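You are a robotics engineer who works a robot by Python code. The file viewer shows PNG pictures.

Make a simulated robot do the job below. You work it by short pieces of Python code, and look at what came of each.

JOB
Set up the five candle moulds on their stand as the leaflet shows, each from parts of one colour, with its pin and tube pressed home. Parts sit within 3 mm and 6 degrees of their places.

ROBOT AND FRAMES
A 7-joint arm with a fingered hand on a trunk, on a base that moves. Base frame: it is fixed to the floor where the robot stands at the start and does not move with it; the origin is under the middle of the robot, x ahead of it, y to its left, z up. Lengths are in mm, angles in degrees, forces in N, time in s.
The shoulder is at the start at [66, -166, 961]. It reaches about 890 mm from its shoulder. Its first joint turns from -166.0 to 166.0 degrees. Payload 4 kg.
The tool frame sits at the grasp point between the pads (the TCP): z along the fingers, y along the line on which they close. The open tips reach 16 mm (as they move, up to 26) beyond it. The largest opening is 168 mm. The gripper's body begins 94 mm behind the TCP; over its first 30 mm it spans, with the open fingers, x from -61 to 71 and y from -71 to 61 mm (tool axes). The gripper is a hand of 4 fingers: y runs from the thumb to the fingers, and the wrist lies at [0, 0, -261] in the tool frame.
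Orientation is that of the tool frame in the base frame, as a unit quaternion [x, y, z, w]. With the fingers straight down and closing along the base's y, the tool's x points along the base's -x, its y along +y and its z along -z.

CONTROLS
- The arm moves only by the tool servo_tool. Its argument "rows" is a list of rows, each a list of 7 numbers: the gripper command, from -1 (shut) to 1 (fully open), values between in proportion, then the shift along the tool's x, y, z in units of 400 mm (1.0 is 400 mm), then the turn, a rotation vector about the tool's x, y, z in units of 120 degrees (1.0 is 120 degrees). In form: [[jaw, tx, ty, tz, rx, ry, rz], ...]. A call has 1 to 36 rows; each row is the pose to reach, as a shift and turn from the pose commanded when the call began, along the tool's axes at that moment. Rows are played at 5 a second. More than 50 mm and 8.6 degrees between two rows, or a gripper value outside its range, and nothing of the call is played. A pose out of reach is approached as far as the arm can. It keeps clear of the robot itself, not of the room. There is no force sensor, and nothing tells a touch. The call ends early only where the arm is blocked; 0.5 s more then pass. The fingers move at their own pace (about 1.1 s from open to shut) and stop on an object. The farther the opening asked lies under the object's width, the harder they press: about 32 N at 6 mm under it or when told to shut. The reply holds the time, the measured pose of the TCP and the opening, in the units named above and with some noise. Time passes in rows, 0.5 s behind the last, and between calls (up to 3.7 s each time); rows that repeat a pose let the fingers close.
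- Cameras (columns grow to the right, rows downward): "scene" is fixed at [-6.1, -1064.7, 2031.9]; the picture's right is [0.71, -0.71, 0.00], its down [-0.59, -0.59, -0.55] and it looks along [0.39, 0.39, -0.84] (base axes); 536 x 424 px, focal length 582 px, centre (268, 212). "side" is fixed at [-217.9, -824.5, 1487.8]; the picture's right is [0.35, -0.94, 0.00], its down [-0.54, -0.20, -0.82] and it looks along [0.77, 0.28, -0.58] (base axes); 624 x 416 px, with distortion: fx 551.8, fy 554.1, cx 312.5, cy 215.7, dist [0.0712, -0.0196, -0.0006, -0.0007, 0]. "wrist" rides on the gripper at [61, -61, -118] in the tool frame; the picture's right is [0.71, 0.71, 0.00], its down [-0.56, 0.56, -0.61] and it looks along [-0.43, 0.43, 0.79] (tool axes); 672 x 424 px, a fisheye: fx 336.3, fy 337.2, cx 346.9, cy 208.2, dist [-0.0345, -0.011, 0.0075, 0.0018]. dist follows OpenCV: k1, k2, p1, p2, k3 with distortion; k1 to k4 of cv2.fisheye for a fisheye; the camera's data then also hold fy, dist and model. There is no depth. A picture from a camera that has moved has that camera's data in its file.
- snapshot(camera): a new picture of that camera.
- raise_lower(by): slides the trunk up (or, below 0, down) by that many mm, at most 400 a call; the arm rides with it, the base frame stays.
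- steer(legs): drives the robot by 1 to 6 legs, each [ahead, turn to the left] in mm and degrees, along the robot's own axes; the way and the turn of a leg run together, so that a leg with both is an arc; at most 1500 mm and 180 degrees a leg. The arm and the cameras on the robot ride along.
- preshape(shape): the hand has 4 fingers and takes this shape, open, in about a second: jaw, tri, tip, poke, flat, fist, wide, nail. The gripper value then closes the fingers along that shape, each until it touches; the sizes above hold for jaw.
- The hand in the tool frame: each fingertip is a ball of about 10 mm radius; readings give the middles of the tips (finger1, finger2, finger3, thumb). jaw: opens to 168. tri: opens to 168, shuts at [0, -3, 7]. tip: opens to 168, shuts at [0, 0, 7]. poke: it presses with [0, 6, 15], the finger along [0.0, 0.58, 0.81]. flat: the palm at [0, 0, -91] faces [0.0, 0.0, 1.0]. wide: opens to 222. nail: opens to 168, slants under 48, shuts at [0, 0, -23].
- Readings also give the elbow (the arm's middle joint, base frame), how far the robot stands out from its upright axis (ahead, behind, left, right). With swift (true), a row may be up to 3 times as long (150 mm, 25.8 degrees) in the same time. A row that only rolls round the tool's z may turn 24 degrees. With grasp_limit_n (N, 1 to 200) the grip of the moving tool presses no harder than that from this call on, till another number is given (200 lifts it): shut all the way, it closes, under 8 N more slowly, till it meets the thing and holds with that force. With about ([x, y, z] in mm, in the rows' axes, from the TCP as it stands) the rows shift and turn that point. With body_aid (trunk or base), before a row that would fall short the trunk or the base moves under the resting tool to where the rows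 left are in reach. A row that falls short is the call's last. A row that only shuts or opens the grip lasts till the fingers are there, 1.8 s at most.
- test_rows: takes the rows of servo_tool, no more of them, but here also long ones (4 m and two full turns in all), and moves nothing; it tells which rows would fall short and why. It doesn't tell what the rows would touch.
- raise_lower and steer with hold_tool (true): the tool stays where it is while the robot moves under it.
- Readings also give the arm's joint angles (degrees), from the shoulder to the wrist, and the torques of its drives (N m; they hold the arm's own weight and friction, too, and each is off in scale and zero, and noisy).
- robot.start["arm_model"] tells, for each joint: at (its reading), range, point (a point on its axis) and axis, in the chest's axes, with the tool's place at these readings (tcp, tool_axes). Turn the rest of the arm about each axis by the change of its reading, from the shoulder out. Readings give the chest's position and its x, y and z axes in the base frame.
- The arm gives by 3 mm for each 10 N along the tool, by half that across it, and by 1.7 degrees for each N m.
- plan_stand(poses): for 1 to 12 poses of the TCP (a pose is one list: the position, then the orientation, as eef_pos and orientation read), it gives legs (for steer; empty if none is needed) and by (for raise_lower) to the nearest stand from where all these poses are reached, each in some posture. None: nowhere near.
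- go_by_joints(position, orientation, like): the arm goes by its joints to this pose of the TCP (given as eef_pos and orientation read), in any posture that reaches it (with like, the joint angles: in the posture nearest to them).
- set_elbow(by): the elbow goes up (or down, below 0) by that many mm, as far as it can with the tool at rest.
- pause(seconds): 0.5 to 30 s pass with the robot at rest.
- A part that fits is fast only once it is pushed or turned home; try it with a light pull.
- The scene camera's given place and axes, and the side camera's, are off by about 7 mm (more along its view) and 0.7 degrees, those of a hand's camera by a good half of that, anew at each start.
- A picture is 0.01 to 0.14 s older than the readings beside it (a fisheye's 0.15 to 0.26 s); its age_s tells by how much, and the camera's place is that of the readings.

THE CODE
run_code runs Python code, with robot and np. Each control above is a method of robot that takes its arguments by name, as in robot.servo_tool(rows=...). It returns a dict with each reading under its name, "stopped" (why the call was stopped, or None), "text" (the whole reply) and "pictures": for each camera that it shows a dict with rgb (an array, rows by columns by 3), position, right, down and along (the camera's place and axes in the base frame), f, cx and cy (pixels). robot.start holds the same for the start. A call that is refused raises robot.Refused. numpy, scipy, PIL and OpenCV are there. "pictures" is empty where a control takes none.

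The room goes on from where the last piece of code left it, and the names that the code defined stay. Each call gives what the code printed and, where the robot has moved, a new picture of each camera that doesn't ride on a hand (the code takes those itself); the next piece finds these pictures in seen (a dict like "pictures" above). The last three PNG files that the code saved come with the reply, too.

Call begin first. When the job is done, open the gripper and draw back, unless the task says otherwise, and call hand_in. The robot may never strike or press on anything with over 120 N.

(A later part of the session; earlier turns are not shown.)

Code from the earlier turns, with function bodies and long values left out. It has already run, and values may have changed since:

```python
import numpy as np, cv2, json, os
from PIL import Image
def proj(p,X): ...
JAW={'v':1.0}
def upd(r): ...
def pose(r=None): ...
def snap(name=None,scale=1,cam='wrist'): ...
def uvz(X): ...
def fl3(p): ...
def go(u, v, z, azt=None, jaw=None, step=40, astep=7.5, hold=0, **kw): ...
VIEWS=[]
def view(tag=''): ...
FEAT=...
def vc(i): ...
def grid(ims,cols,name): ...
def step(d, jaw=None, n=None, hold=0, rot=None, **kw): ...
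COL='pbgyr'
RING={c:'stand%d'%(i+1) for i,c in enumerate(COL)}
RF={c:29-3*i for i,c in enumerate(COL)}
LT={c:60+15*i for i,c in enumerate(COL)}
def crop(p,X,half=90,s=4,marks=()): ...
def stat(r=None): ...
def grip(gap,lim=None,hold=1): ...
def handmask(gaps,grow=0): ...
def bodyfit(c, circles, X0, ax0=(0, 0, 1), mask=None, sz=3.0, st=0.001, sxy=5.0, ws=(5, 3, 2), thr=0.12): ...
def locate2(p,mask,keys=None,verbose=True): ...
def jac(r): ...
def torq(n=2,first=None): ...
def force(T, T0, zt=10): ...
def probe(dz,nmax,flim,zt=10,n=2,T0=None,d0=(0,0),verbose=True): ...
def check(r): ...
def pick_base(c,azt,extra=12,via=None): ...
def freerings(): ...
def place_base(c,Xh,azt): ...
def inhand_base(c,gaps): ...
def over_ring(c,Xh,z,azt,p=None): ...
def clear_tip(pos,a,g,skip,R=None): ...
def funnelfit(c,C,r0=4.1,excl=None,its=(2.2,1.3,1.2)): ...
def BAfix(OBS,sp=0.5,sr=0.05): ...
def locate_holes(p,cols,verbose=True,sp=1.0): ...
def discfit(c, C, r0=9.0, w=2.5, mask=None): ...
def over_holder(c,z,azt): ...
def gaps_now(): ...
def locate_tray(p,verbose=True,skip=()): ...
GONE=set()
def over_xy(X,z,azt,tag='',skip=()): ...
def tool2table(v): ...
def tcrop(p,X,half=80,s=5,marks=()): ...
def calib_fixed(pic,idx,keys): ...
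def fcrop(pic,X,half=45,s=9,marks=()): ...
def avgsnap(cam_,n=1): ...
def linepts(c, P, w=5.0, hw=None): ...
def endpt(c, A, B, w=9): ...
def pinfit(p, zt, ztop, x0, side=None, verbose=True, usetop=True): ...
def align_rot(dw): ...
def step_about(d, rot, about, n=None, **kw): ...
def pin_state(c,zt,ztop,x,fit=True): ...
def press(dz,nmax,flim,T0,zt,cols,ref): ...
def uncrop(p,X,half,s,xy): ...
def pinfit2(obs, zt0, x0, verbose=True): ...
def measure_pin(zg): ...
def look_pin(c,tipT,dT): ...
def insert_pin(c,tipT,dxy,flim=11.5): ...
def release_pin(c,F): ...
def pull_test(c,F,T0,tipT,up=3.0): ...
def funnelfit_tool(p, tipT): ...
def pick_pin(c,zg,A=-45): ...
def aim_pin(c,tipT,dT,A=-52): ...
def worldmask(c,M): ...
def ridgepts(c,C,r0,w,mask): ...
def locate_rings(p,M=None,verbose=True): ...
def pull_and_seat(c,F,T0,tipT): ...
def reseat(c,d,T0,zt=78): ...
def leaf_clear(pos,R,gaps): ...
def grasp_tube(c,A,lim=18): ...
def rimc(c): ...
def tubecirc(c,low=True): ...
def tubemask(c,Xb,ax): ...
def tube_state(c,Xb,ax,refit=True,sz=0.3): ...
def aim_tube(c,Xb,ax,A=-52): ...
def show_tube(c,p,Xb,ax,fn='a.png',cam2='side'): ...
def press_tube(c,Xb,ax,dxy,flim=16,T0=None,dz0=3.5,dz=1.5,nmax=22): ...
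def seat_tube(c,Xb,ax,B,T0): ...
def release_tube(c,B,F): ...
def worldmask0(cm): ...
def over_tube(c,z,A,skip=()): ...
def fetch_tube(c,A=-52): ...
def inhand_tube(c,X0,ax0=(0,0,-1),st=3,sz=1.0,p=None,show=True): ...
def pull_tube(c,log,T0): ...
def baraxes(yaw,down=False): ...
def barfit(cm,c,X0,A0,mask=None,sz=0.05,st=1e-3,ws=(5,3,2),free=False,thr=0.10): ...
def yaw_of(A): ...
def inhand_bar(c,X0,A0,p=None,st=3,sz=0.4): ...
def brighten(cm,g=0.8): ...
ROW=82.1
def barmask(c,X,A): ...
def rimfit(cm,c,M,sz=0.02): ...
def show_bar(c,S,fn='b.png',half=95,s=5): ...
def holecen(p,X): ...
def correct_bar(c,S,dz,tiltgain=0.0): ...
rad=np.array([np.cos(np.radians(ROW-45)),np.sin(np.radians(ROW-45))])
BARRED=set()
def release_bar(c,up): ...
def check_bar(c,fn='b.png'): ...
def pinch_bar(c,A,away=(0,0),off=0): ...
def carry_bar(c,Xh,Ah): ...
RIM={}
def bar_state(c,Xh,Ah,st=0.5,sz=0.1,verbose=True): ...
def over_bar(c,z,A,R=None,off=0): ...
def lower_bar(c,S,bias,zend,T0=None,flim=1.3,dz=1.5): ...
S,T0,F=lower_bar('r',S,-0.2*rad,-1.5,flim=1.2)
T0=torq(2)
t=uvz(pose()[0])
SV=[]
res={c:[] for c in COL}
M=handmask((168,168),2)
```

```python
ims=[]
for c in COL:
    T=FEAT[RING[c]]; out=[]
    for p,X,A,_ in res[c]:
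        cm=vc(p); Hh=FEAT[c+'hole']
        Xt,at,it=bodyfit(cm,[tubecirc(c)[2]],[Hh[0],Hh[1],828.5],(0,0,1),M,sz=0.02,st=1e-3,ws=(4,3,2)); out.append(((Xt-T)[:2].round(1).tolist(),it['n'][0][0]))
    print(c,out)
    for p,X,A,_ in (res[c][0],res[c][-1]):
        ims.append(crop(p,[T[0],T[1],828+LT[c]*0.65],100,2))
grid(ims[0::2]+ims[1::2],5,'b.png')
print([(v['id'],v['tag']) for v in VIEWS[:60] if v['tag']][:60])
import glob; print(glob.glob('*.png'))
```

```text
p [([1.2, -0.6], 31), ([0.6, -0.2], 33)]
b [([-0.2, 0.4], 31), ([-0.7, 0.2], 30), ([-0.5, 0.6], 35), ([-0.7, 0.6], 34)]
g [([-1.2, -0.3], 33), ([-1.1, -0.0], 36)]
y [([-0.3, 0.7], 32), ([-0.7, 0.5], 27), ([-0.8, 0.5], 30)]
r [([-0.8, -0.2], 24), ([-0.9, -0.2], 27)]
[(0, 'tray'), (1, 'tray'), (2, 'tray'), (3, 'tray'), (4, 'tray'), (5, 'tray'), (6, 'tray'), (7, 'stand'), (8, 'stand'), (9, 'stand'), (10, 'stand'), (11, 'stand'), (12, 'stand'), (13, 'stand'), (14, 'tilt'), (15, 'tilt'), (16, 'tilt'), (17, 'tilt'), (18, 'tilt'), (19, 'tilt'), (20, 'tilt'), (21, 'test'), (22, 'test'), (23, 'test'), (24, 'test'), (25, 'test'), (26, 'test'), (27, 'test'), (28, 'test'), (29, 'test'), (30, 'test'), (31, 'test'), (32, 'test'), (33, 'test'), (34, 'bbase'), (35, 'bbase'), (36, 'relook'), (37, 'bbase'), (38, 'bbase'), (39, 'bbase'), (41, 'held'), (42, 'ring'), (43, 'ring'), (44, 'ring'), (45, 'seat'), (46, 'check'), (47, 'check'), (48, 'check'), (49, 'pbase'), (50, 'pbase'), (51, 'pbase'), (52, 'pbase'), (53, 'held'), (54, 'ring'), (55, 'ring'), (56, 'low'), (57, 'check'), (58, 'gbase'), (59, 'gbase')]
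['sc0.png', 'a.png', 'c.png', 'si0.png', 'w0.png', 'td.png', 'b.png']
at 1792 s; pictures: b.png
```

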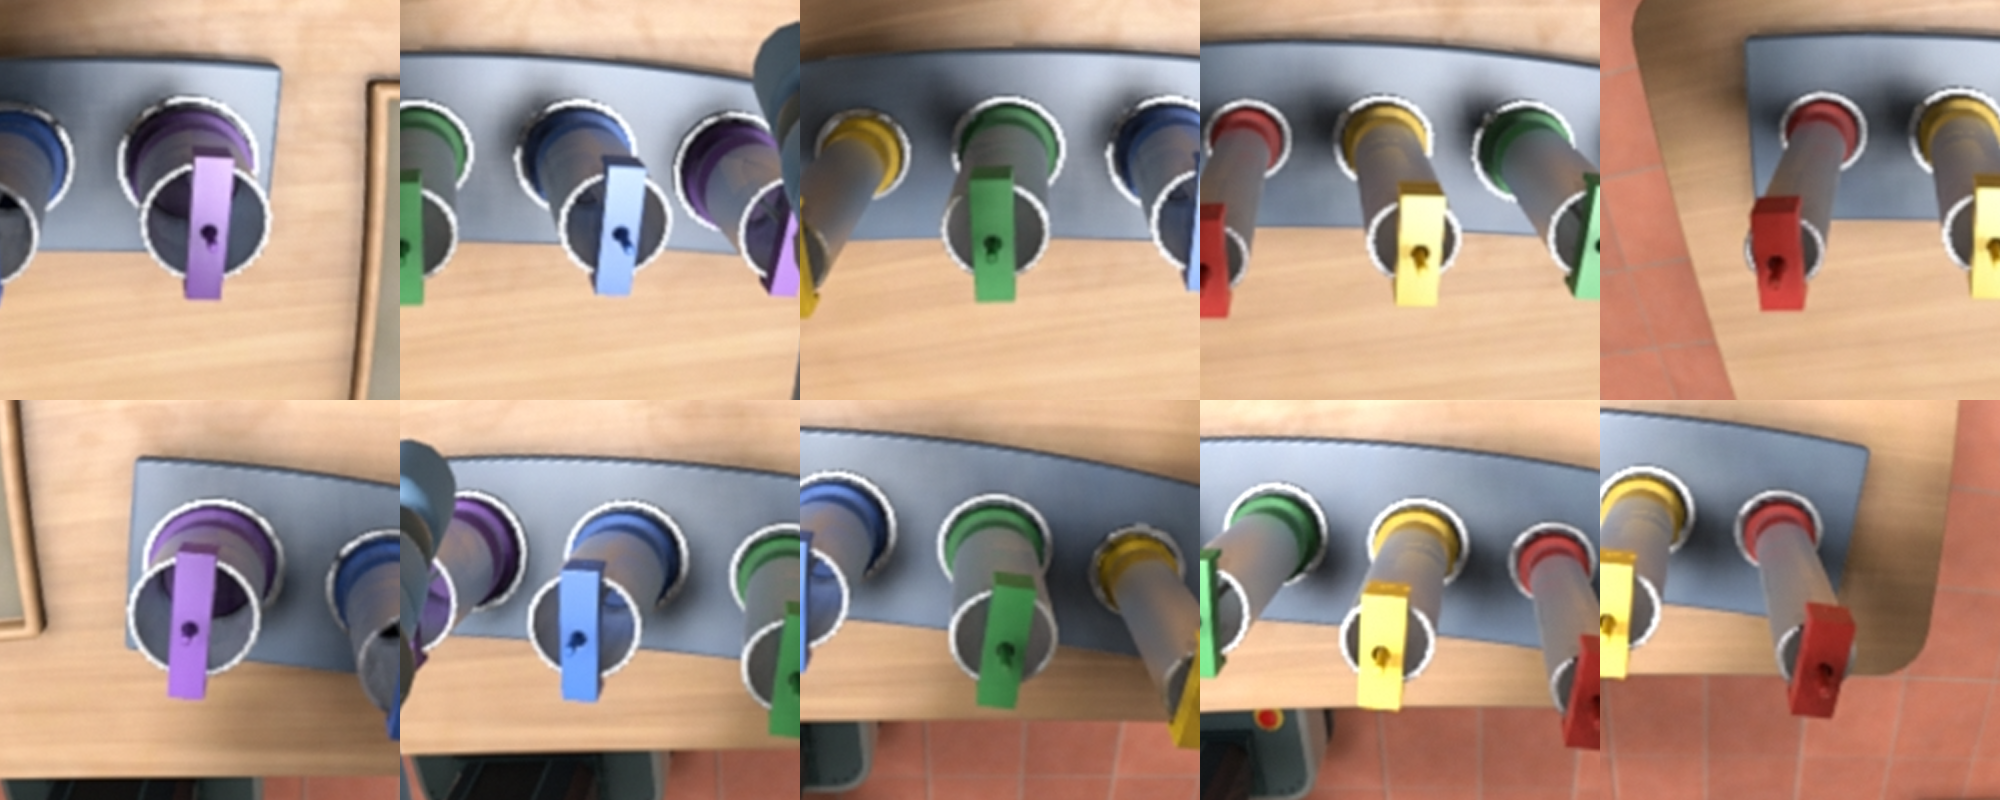

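```python
t=uvz(pose()[0]); check(step([0,0,1055-t[2]],n=2)); check(go(660,-400,1070,-90)); check(go(720,-60,1100,-45)); stat()
def walk(o,name,depth=0):
    if isinstance(o,dict):
        if 'rgb' in o: yield name,o
        elif depth<2:
            for k,v in list(o.items())[:40]: yield from walk(v,name+'.'+str(k),depth+1)
    elif isinstance(o,(list,tuple)) and depth<2 and len(o)<40:
        for i,v in enumerate(o): yield from walk(v,name+'[%d]'%i,depth+1)
cand=[]
for n,v in list(globals().items()):
    if n.startswith('_') or n in('VIEWS',): continue
    for nm,o in walk(v,n):
        try:
            pos=np.array(o['position']); pu=pos if 'tag' not in o and abs(pos[1])<1e-9 else uvz(pos)
            if pu[0]>1100: cand.append((nm,o)); print(nm,o['rgb'].shape,np.round(pu))
        except Exception as e: pass
```

```text
[1276. -554. 1143.]
cand[25299087][1] (424, 672, 3) [1220. -352. 1110.]
cand[25299088][1] (424, 672, 3) [1241. -349.  982.]
cand[25299089][1] (424, 672, 3) [1255. -495.  960.]
cand[25299090][1] (424, 672, 3) [1281. -550. 1152.]
cand[25299091][1] (424, 672, 3) [1276. -554. 1143.]
cand[25299092][1] (424, 672, 3) [1220. -352. 1110.]
cand[25299093][1] (424, 672, 3) [1241. -349.  982.]
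cand[25299094][1] (424, 672, 3) [1255. -495.  960.]
cand[25299095][1] (424, 672, 3) [1281. -550. 1152.]
cand[25299096][1] (424, 672, 3) [1276. -554. 1143.]
cand[25299097][1] (424, 672, 3) [1220. -352. 1110.]
cand[25299098][1] (424, 672, 3) [1241. -349.  982.]
cand[25299099][1] (424, 672, 3) [1255. -495.  960.]
cand[25299100][1] (424, 672, 3) [1281. -550. 1152.]
cand[25299101][1] (424, 672, 3) [1276. -554. 1143.]
cand[25299102][1] (424, 672, 3) [1220. -352. 1110.]
cand[25299103][1] (424, 672, 3) [1241. -349.  982.]
cand[25299104][1] (424, 672, 3) [1255. -495.  960.]
cand[25299105][1] (424, 672, 3) [1281. -550. 1152.]
cand[25299106][1] (424, 672, 3) [1276. -554. 1143.]
cand[25299107][1] (424, 672, 3) [1220. -352. 1110.]
cand[25299108][1] (424, 672, 3) [1241. -349.  982.]
cand[25299109][1] (424, 672, 3) [1255. -495.  960.]
cand[25299110][1] (424, 672, 3) [1281. -550. 1152.]
cand[25299111][1] (424, 672, 3) [1276. -554. 1143.]
cand[25299112][1] (424, 672, 3) [1220. -352. 1110.]
cand[25299113][1] (424, 672, 3) [1241. -349.  982.]
cand[25299114][1] (424, 672, 3) [1255. -495.  960.]
cand[25299115][1] (424, 672, 3) [1281. -550. 1152.]
cand[25299116][1] (424, 672, 3) [1276. -554. 1143.]
cand[25299117][1] (424, 672, 3) [1220. -352. 1110.]
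cand[25299118][1] (424, 672, 3) [1241. -349.  982.]
cand[25299119][1] (424, 672, 3) [1255. -495.  960.]
cand[25299120][1] (424, 672, 3) [1281. -550. 1152.]
cand[25299121][1] (424, 672, 3) [1276. -554. 1143.]
cand[25299122][1] (424, 672, 3) [1220. -352. 1110.]
cand[25299123][1] (424, 672, 3) [1241. -349.  982.]
cand[25299124][1] (424, 672, 3) [1255. -495.  960.]
cand[25299125][1] (424, 672, 3) [1281. -550. 1152.]
cand[25299126][1] (424, 672, 3) [1276. -554. 1143.]
cand[25299127][1] (424, 672, 3) [1220. -352. 1110.]
cand[25299128][1] (424, 672, 3) [1241. -349.  982.]
cand[25299129][1] (424, 672, 3) [1255. -495.  960.]
cand[25299130][1] (424, 672, 3) [1281. -550. 1152.]
cand[25299131][1] (424, 672, 3) [1276. -554. 1143.]
cand[25299132][1] (424, 672, 3) [1220. -352. 1110.]
cand[25299133][1] (424, 672, 3) [1241. -349.  982.]
cand[25299134][1] (424, 672, 3) [1255. -495.  960.]
cand[25299135][1] (424, 672, 3) [1281. -550. 1152.]
cand[25299136][1] (424, 672, 3) [1276. -554. 1143.]
cand[25299137][1] (424, 672, 3) [1220. -352. 1110.]
cand[25299138][1] (424, 672, 3) [1241. -349.  982.]
cand[25299139][1] (424, 672, 3) [1255. -495.  960.]
cand[25299140][1] (424, 672, 3) [1281. -550. 1152.]
cand[25299141][1] (424, 672, 3) [1276. -554. 1143.]
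cand[25299142][1] (424, 672, 3) [1220. -352. 1110.]
cand[25299143][1] (424, 672, 3) [1241. -349.  982.]
cand[25299144][1] (424, 672, 3) [1255. -495.  960.]
cand[25299145][1] (424, 672, 3) [1281. -550. 1152.]
cand[25299146][1] (424, 672, 3) [1276. -554. 1143.]
cand[25299147][1] (424, 672, 3) [1220. -352. 1110.]
cand[25299148][1] (424, 672, 3) [1241. -349.  982.]
cand[25299149][1] (424, 672, 3) [1255. -495.  960.]
cand[25299150][1] (424, 672, 3) [1281. -550. 1152.]
cand[25299151][1] (424, 672, 3) [1276. -554. 1143.]
cand[25299152][1] (424, 672, 3) [1220. -352. 1110.]
cand[25299153][1] (424, 672, 3) [1241. -349.  982.]
cand[25299154][1] (424, 672, 3) [1255. -495.  960.]
cand[25299155][1] (424, 672, 3) [1281. -550. 1152.]
cand[25299156][1] (424, 672, 3) [1276. -554. 1143.]
cand[25299157][1] (424, 672, 3) [1220. -352. 1110.]
cand[25299158][1] (424, 672, 3) [1241. -349.  982.]
cand[25299159][1] (424, 672, 3) [1255. -495.  960.]
cand[25299160][1] (424, 672, 3) [1281. -550. 1152.]
cand[25299161][1] (424, 672, 3) [1276. -554. 1143.]
cand[25299162][1] (424, 672, 3) [1220. -352. 1110.]
cand[25299163][1] (424, 672, 3) [1241. -349.  982.]
cand[25299164][1] (424, 672, 3) [1255. -495.  960.]
cand[25299165][1] (424, 672, 3) [1281. -550. 1152.]
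cand[25299166][1] (424, 672, 3) [1276. -554. 1143.]
cand[25299167][1] (424, 672, 3) [1220. -352. 1110.]
cand[25299168][1] (424, 672, 3) [1241. -349.  982.]
cand[25299169][1] (424, 672, 3) [1255. -495.  960.]
cand[25299170][1] (424, 672, 3) [1281. -550. 1152.]
cand[25299171][1] (424, 672, 3) [1276. -554. 1143.]
cand[25299172][1] (424, 672, 3) [1220. -352. 1110.]
cand[25299173][1] (424, 672, 3) [1241. -349.  982.]
cand[25299174][1] (424, 672, 3) [1255. -495.  960.]
cand[25299175][1] (424, 672, 3) [1281. -550. 1152.]
cand[25299176][1] (424, 672, 3) [1276. -554. 1143.]
cand[25299177][1] (424, 672, 3) [1220. -352. 1110.]
cand[25299178][1] (424, 672, 3) [1241. -349.  982.]
cand[25299179][1] (424, 672, 3) [1255. -495.  960.]
cand[25299180][1] (424, 672, 3) [1281. -550. 1152.]
cand[25299181][1] (424, 672, 3) [1276. -554. 1143.]
cand[25299182][1] (424, 672, 3) [1220. -352. 1110.]
cand[25299183][1] (424, 672, 3) [1241. -349.  982.]
cand[25299184][1] (424, 672, 3) [1255. -495.  960.]
cand[25299185][1] (424, 672, 3) [1281. -550. 1152.]
cand[25299186][1] (424, 672, 3) [1276. -554. 1143.]
cand[25299187][1] (424, 672, 3) [1220. -352. 1110.]
cand[25299188][1] (424, 672, 3) [1241. -349.  982.]
cand[25299189][1] (424, 672, 3) [1255. -495.  960.]
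cand[25299190][1] (424, 672, 3) [1281. -550. 1152.]
cand[25299191][1] (424, 672, 3) [1276. -554. 1143.]
cand[25299192][1] (424, 672, 3) [1220. -352. 1110.]
cand[25299193][1] (424, 672, 3) [1241. -349.  982.]
cand[25299194][1] (424, 672, 3) [1255. -495.  960.]
cand[25299195][1] (424, 672, 3) [1281. -550. 1152.]
cand[25299196][1] (424, 672, 3) [1276. -554. 1143.]
cand[25299197][1] (424, 672, 3) [1220. -352. 1110.]
cand[25299198][1] (424, 672, 3) [1241. -349.  982.]
cand[25299199][1] (424, 672, 3) [1255. -495.  960.]
cand[25299200][1] (424, 672, 3) [1281. -550. 1152.]
cand[25299201][1] (424, 672, 3) [1276. -554. 1143.]
cand[25299202][1] (424, 672, 3) [1220. -352. 1110.]
cand[25299203][1] (424, 672, 3) [1241. -349.  982.]
cand[25299204][1] (424, 672, 3) [1255. -495.  960.]
cand[25299205][1] (424, 672, 3) [1281. -550. 1152.]
cand[25299206][1] (424, 672, 3) [1276. -554. 1143.]
cand[25299207][1] (424, 672, 3) [1220. -352. 1110.]
cand[25299208][1] (424, 672, 3) [1241. -349.  982.]
cand[25299209][1] (424, 672, 3) [1255. -495.  960.]
cand[25299210][1] (424, 672, 3) [1281. -550. 1152.]
cand[25299211][1] (424, 672, 3) [1276. -554. 1143.]
cand[25299212][1] (424, 672, 3) [1220. -352. 1110.]
cand[25299213][1] (424, 672, 3) [1241. -349.  982.]
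cand[25299214][1] (424, 672, 3) [1255. -495.  960.]
cand[25299215][1] (424, 672, 3) [1281. -550. 1152.]
cand[25299216][1] (424, 672, 3) [1276. -554. 1143.]
cand[25299217][1] (424, 672, 3) [1220. -352. 1110.]
cand[25299218][1] (424, 672, 3) [1241. -349.  982.]
cand[25299219][1] (424, 672, 3) [1255. -495.  960.]
cand[25299220][1] (424, 672, 3) [1281. -550. 1152.]
cand[25299221][1] (424, 672, 3) [1276. -554. 1143.]
cand[25299222][1] (424, 672, 3) [1220. -352. 1110.]
cand[25299223][1] (424, 672, 3) [1241. -349.  982.]
cand[25299224][1] (424, 672, 3) [1255. -495.  960.]
cand[25299225][1] (424, 672, 3) [1281. -550. 1152.]
cand[25299226][1] (424, 672, 3) [1276. -554. 1143.]
cand[25299227][1] (424, 672, 3) [1220. -352. 1110.]
cand[25299228][1] (424, 672, 3) [1241. -349.  982.]
cand[25299229][1] (424, 672, 3) [1255. -495.  960.]
cand[25299230][1] (424, 672, 3) [1281. -550. 1152.]
cand[25299231][1] (424, 672, 3) [1276. -554. 1143.]
cand[25299232][1] (424, 672, 3) [1220. -352. 1110.]
cand[25299233][1] (424, 672, 3) [1241. -349.  982.]
cand[25299234][1] (424, 672, 3) [1255. -495.  960.]
Traceback (most recent call last):
  File "code162", line 15, in <module>
    if pu[0]>1100: cand.append((nm,o)); print(nm,o['rgb'].shape,np.round(pu))
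                                        ~~~~~^^^^^^^^^^^^^^^^^^^^^^^^^^^^^^^^
<run_path>.BrokenOff: this piece has run for an hour
at 1797 s; pictures: scene, side
```

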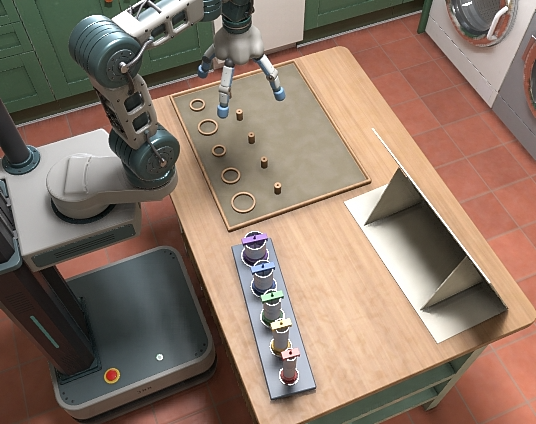

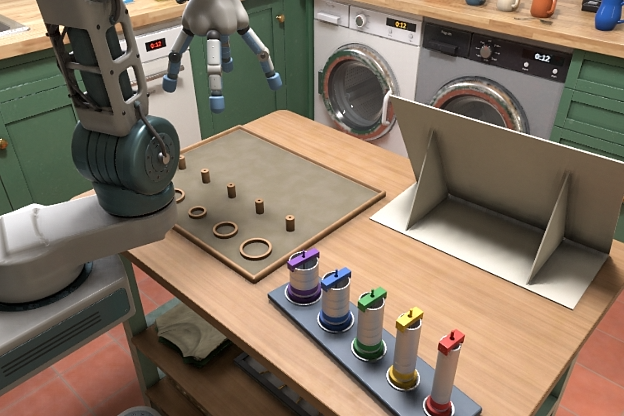

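```python
keep=[]; 
for nm,o in cand[:30]:
    if not any(o is k[1] for k in keep): keep.append((nm,o))
del cand
print([k[0] for k in keep])
grid([cv2.resize(k[1]['rgb'],None,fx=1.4,fy=1.4,interpolation=cv2.INTER_CUBIC) for k in keep[:6]],2,'leaf.png')
r=upd(robot.pause(seconds=3)); stat(); print(r['shape'],uvz(r['eef_pos']))
s1=snap(cam='side'); Image.fromarray(fcrop(s1,[615,-500,885],115,5)).save('final.png')
```

```text
['L1', 'L2', 'L3', 'L4', 'L5']
  z 1099.2 gap 167.8 tips [[94.2, 0.1, 6.7], [0.2, 93.0, 5.7], [-94.2, 0.3, 7.4], [-0.9, -94.1, 7.5]] tq [-5.87, -7.05, 0.06, 0.07] 
jaw [ 720.47  -61.62 1099.2 ]
at 1800 s; pictures: scene, side, leaf.png, final.png
```

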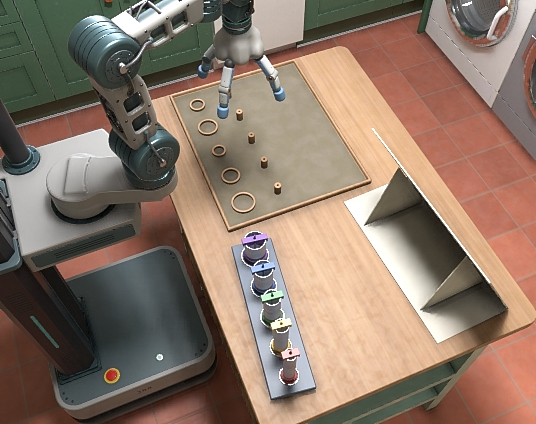

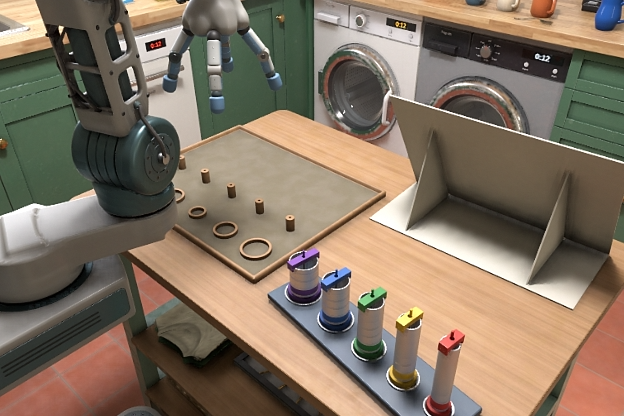

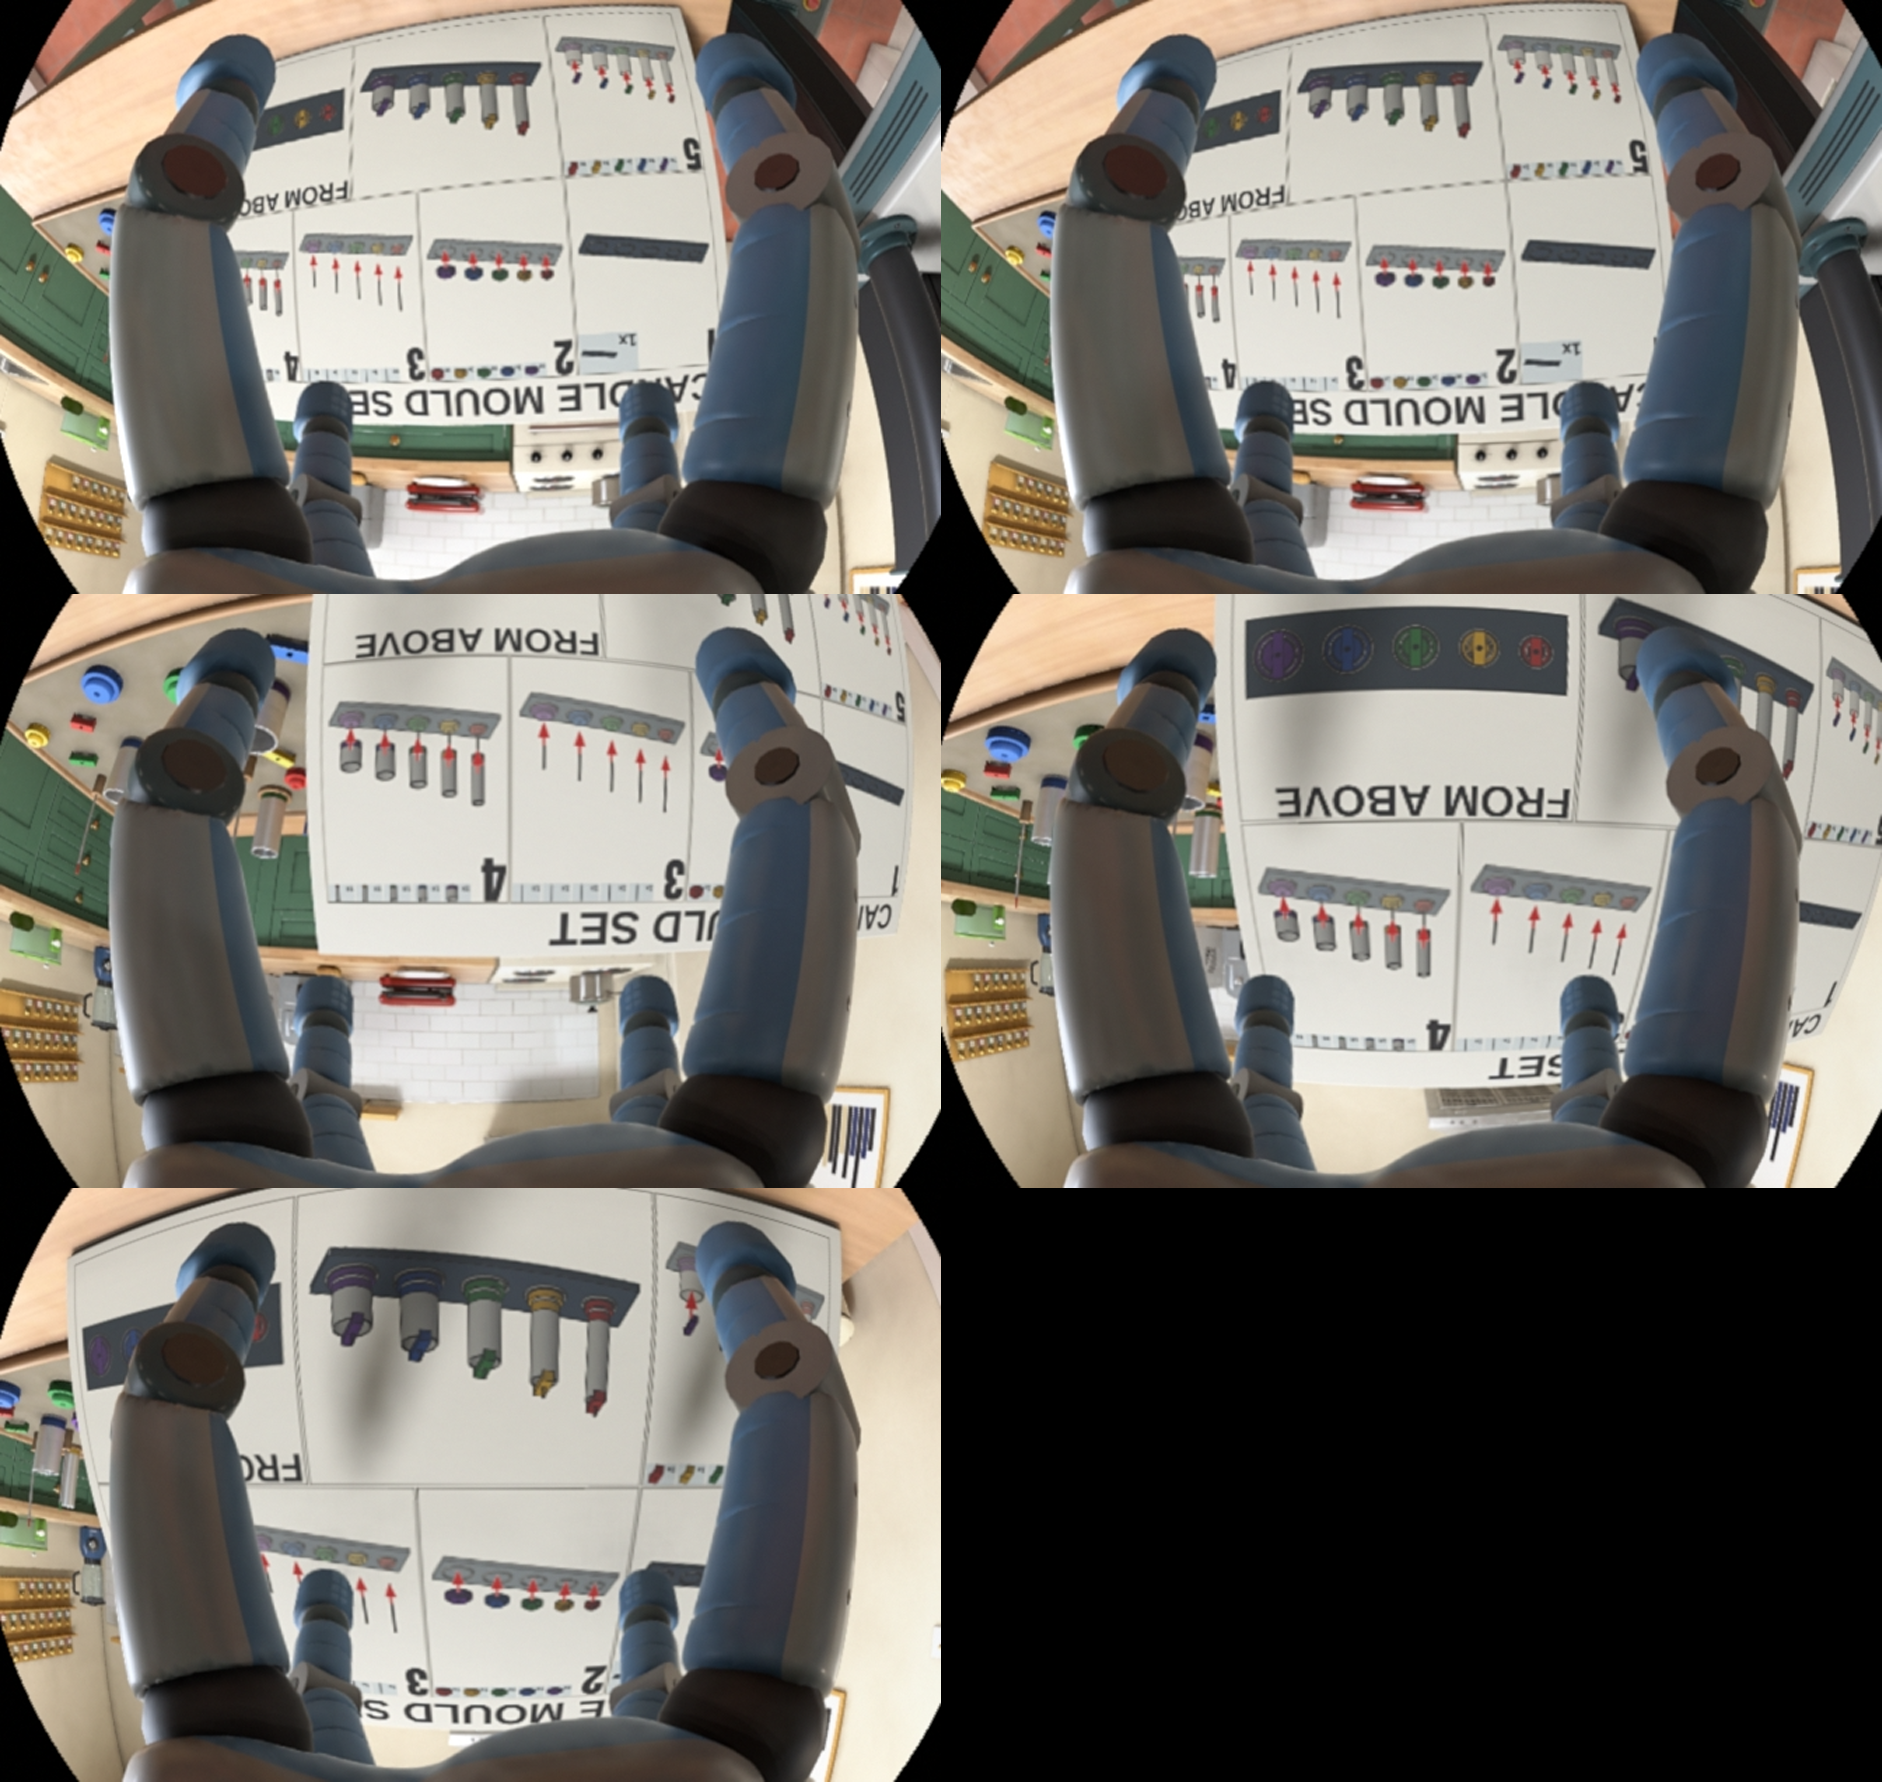

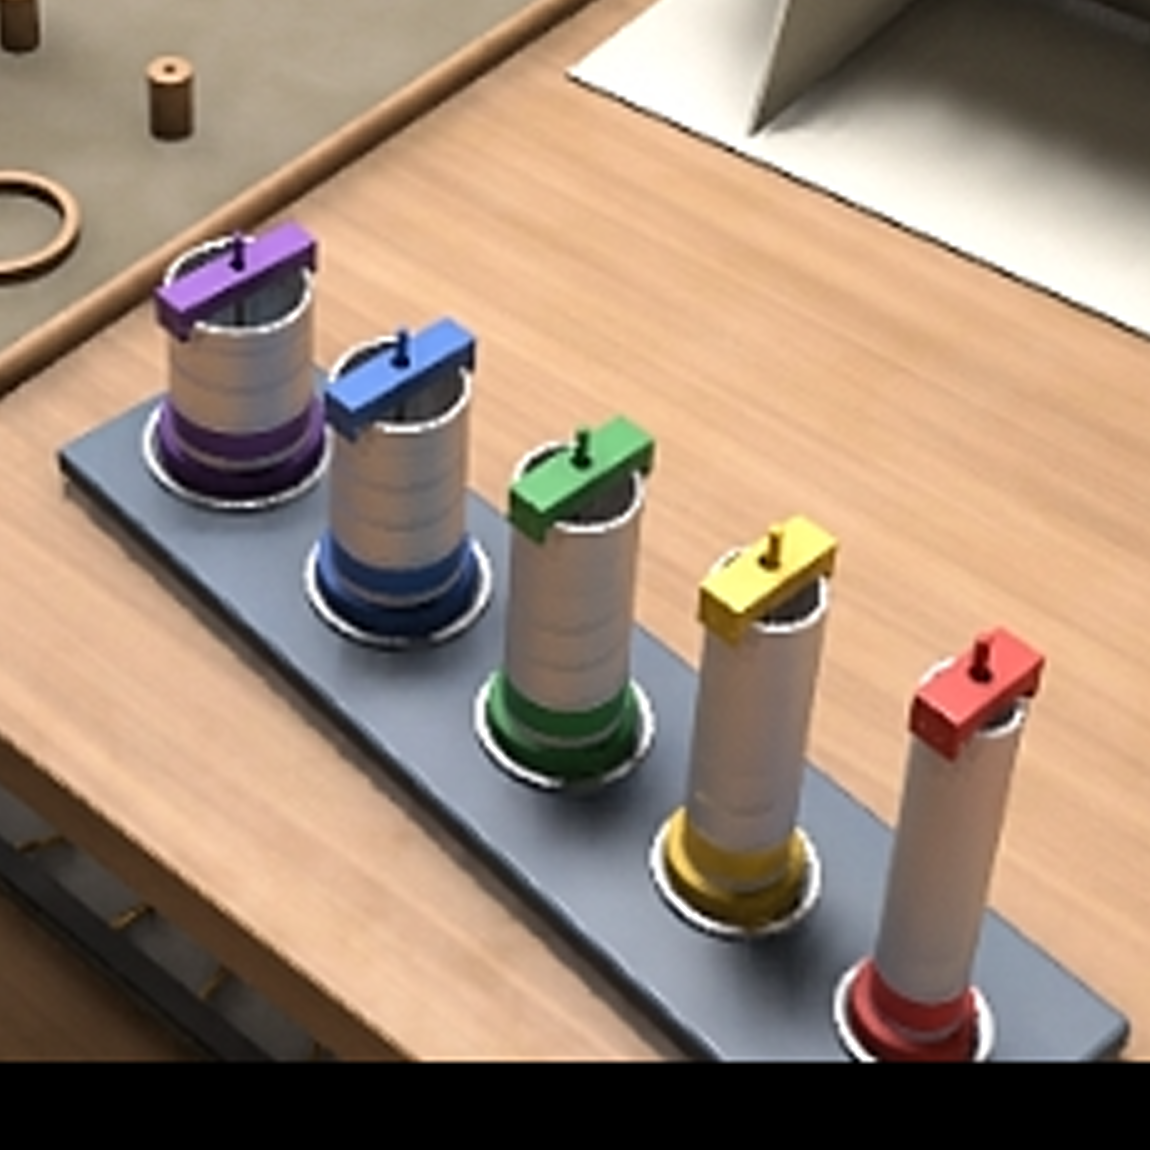

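Request:
hand_in()

```text
Handed in.
```

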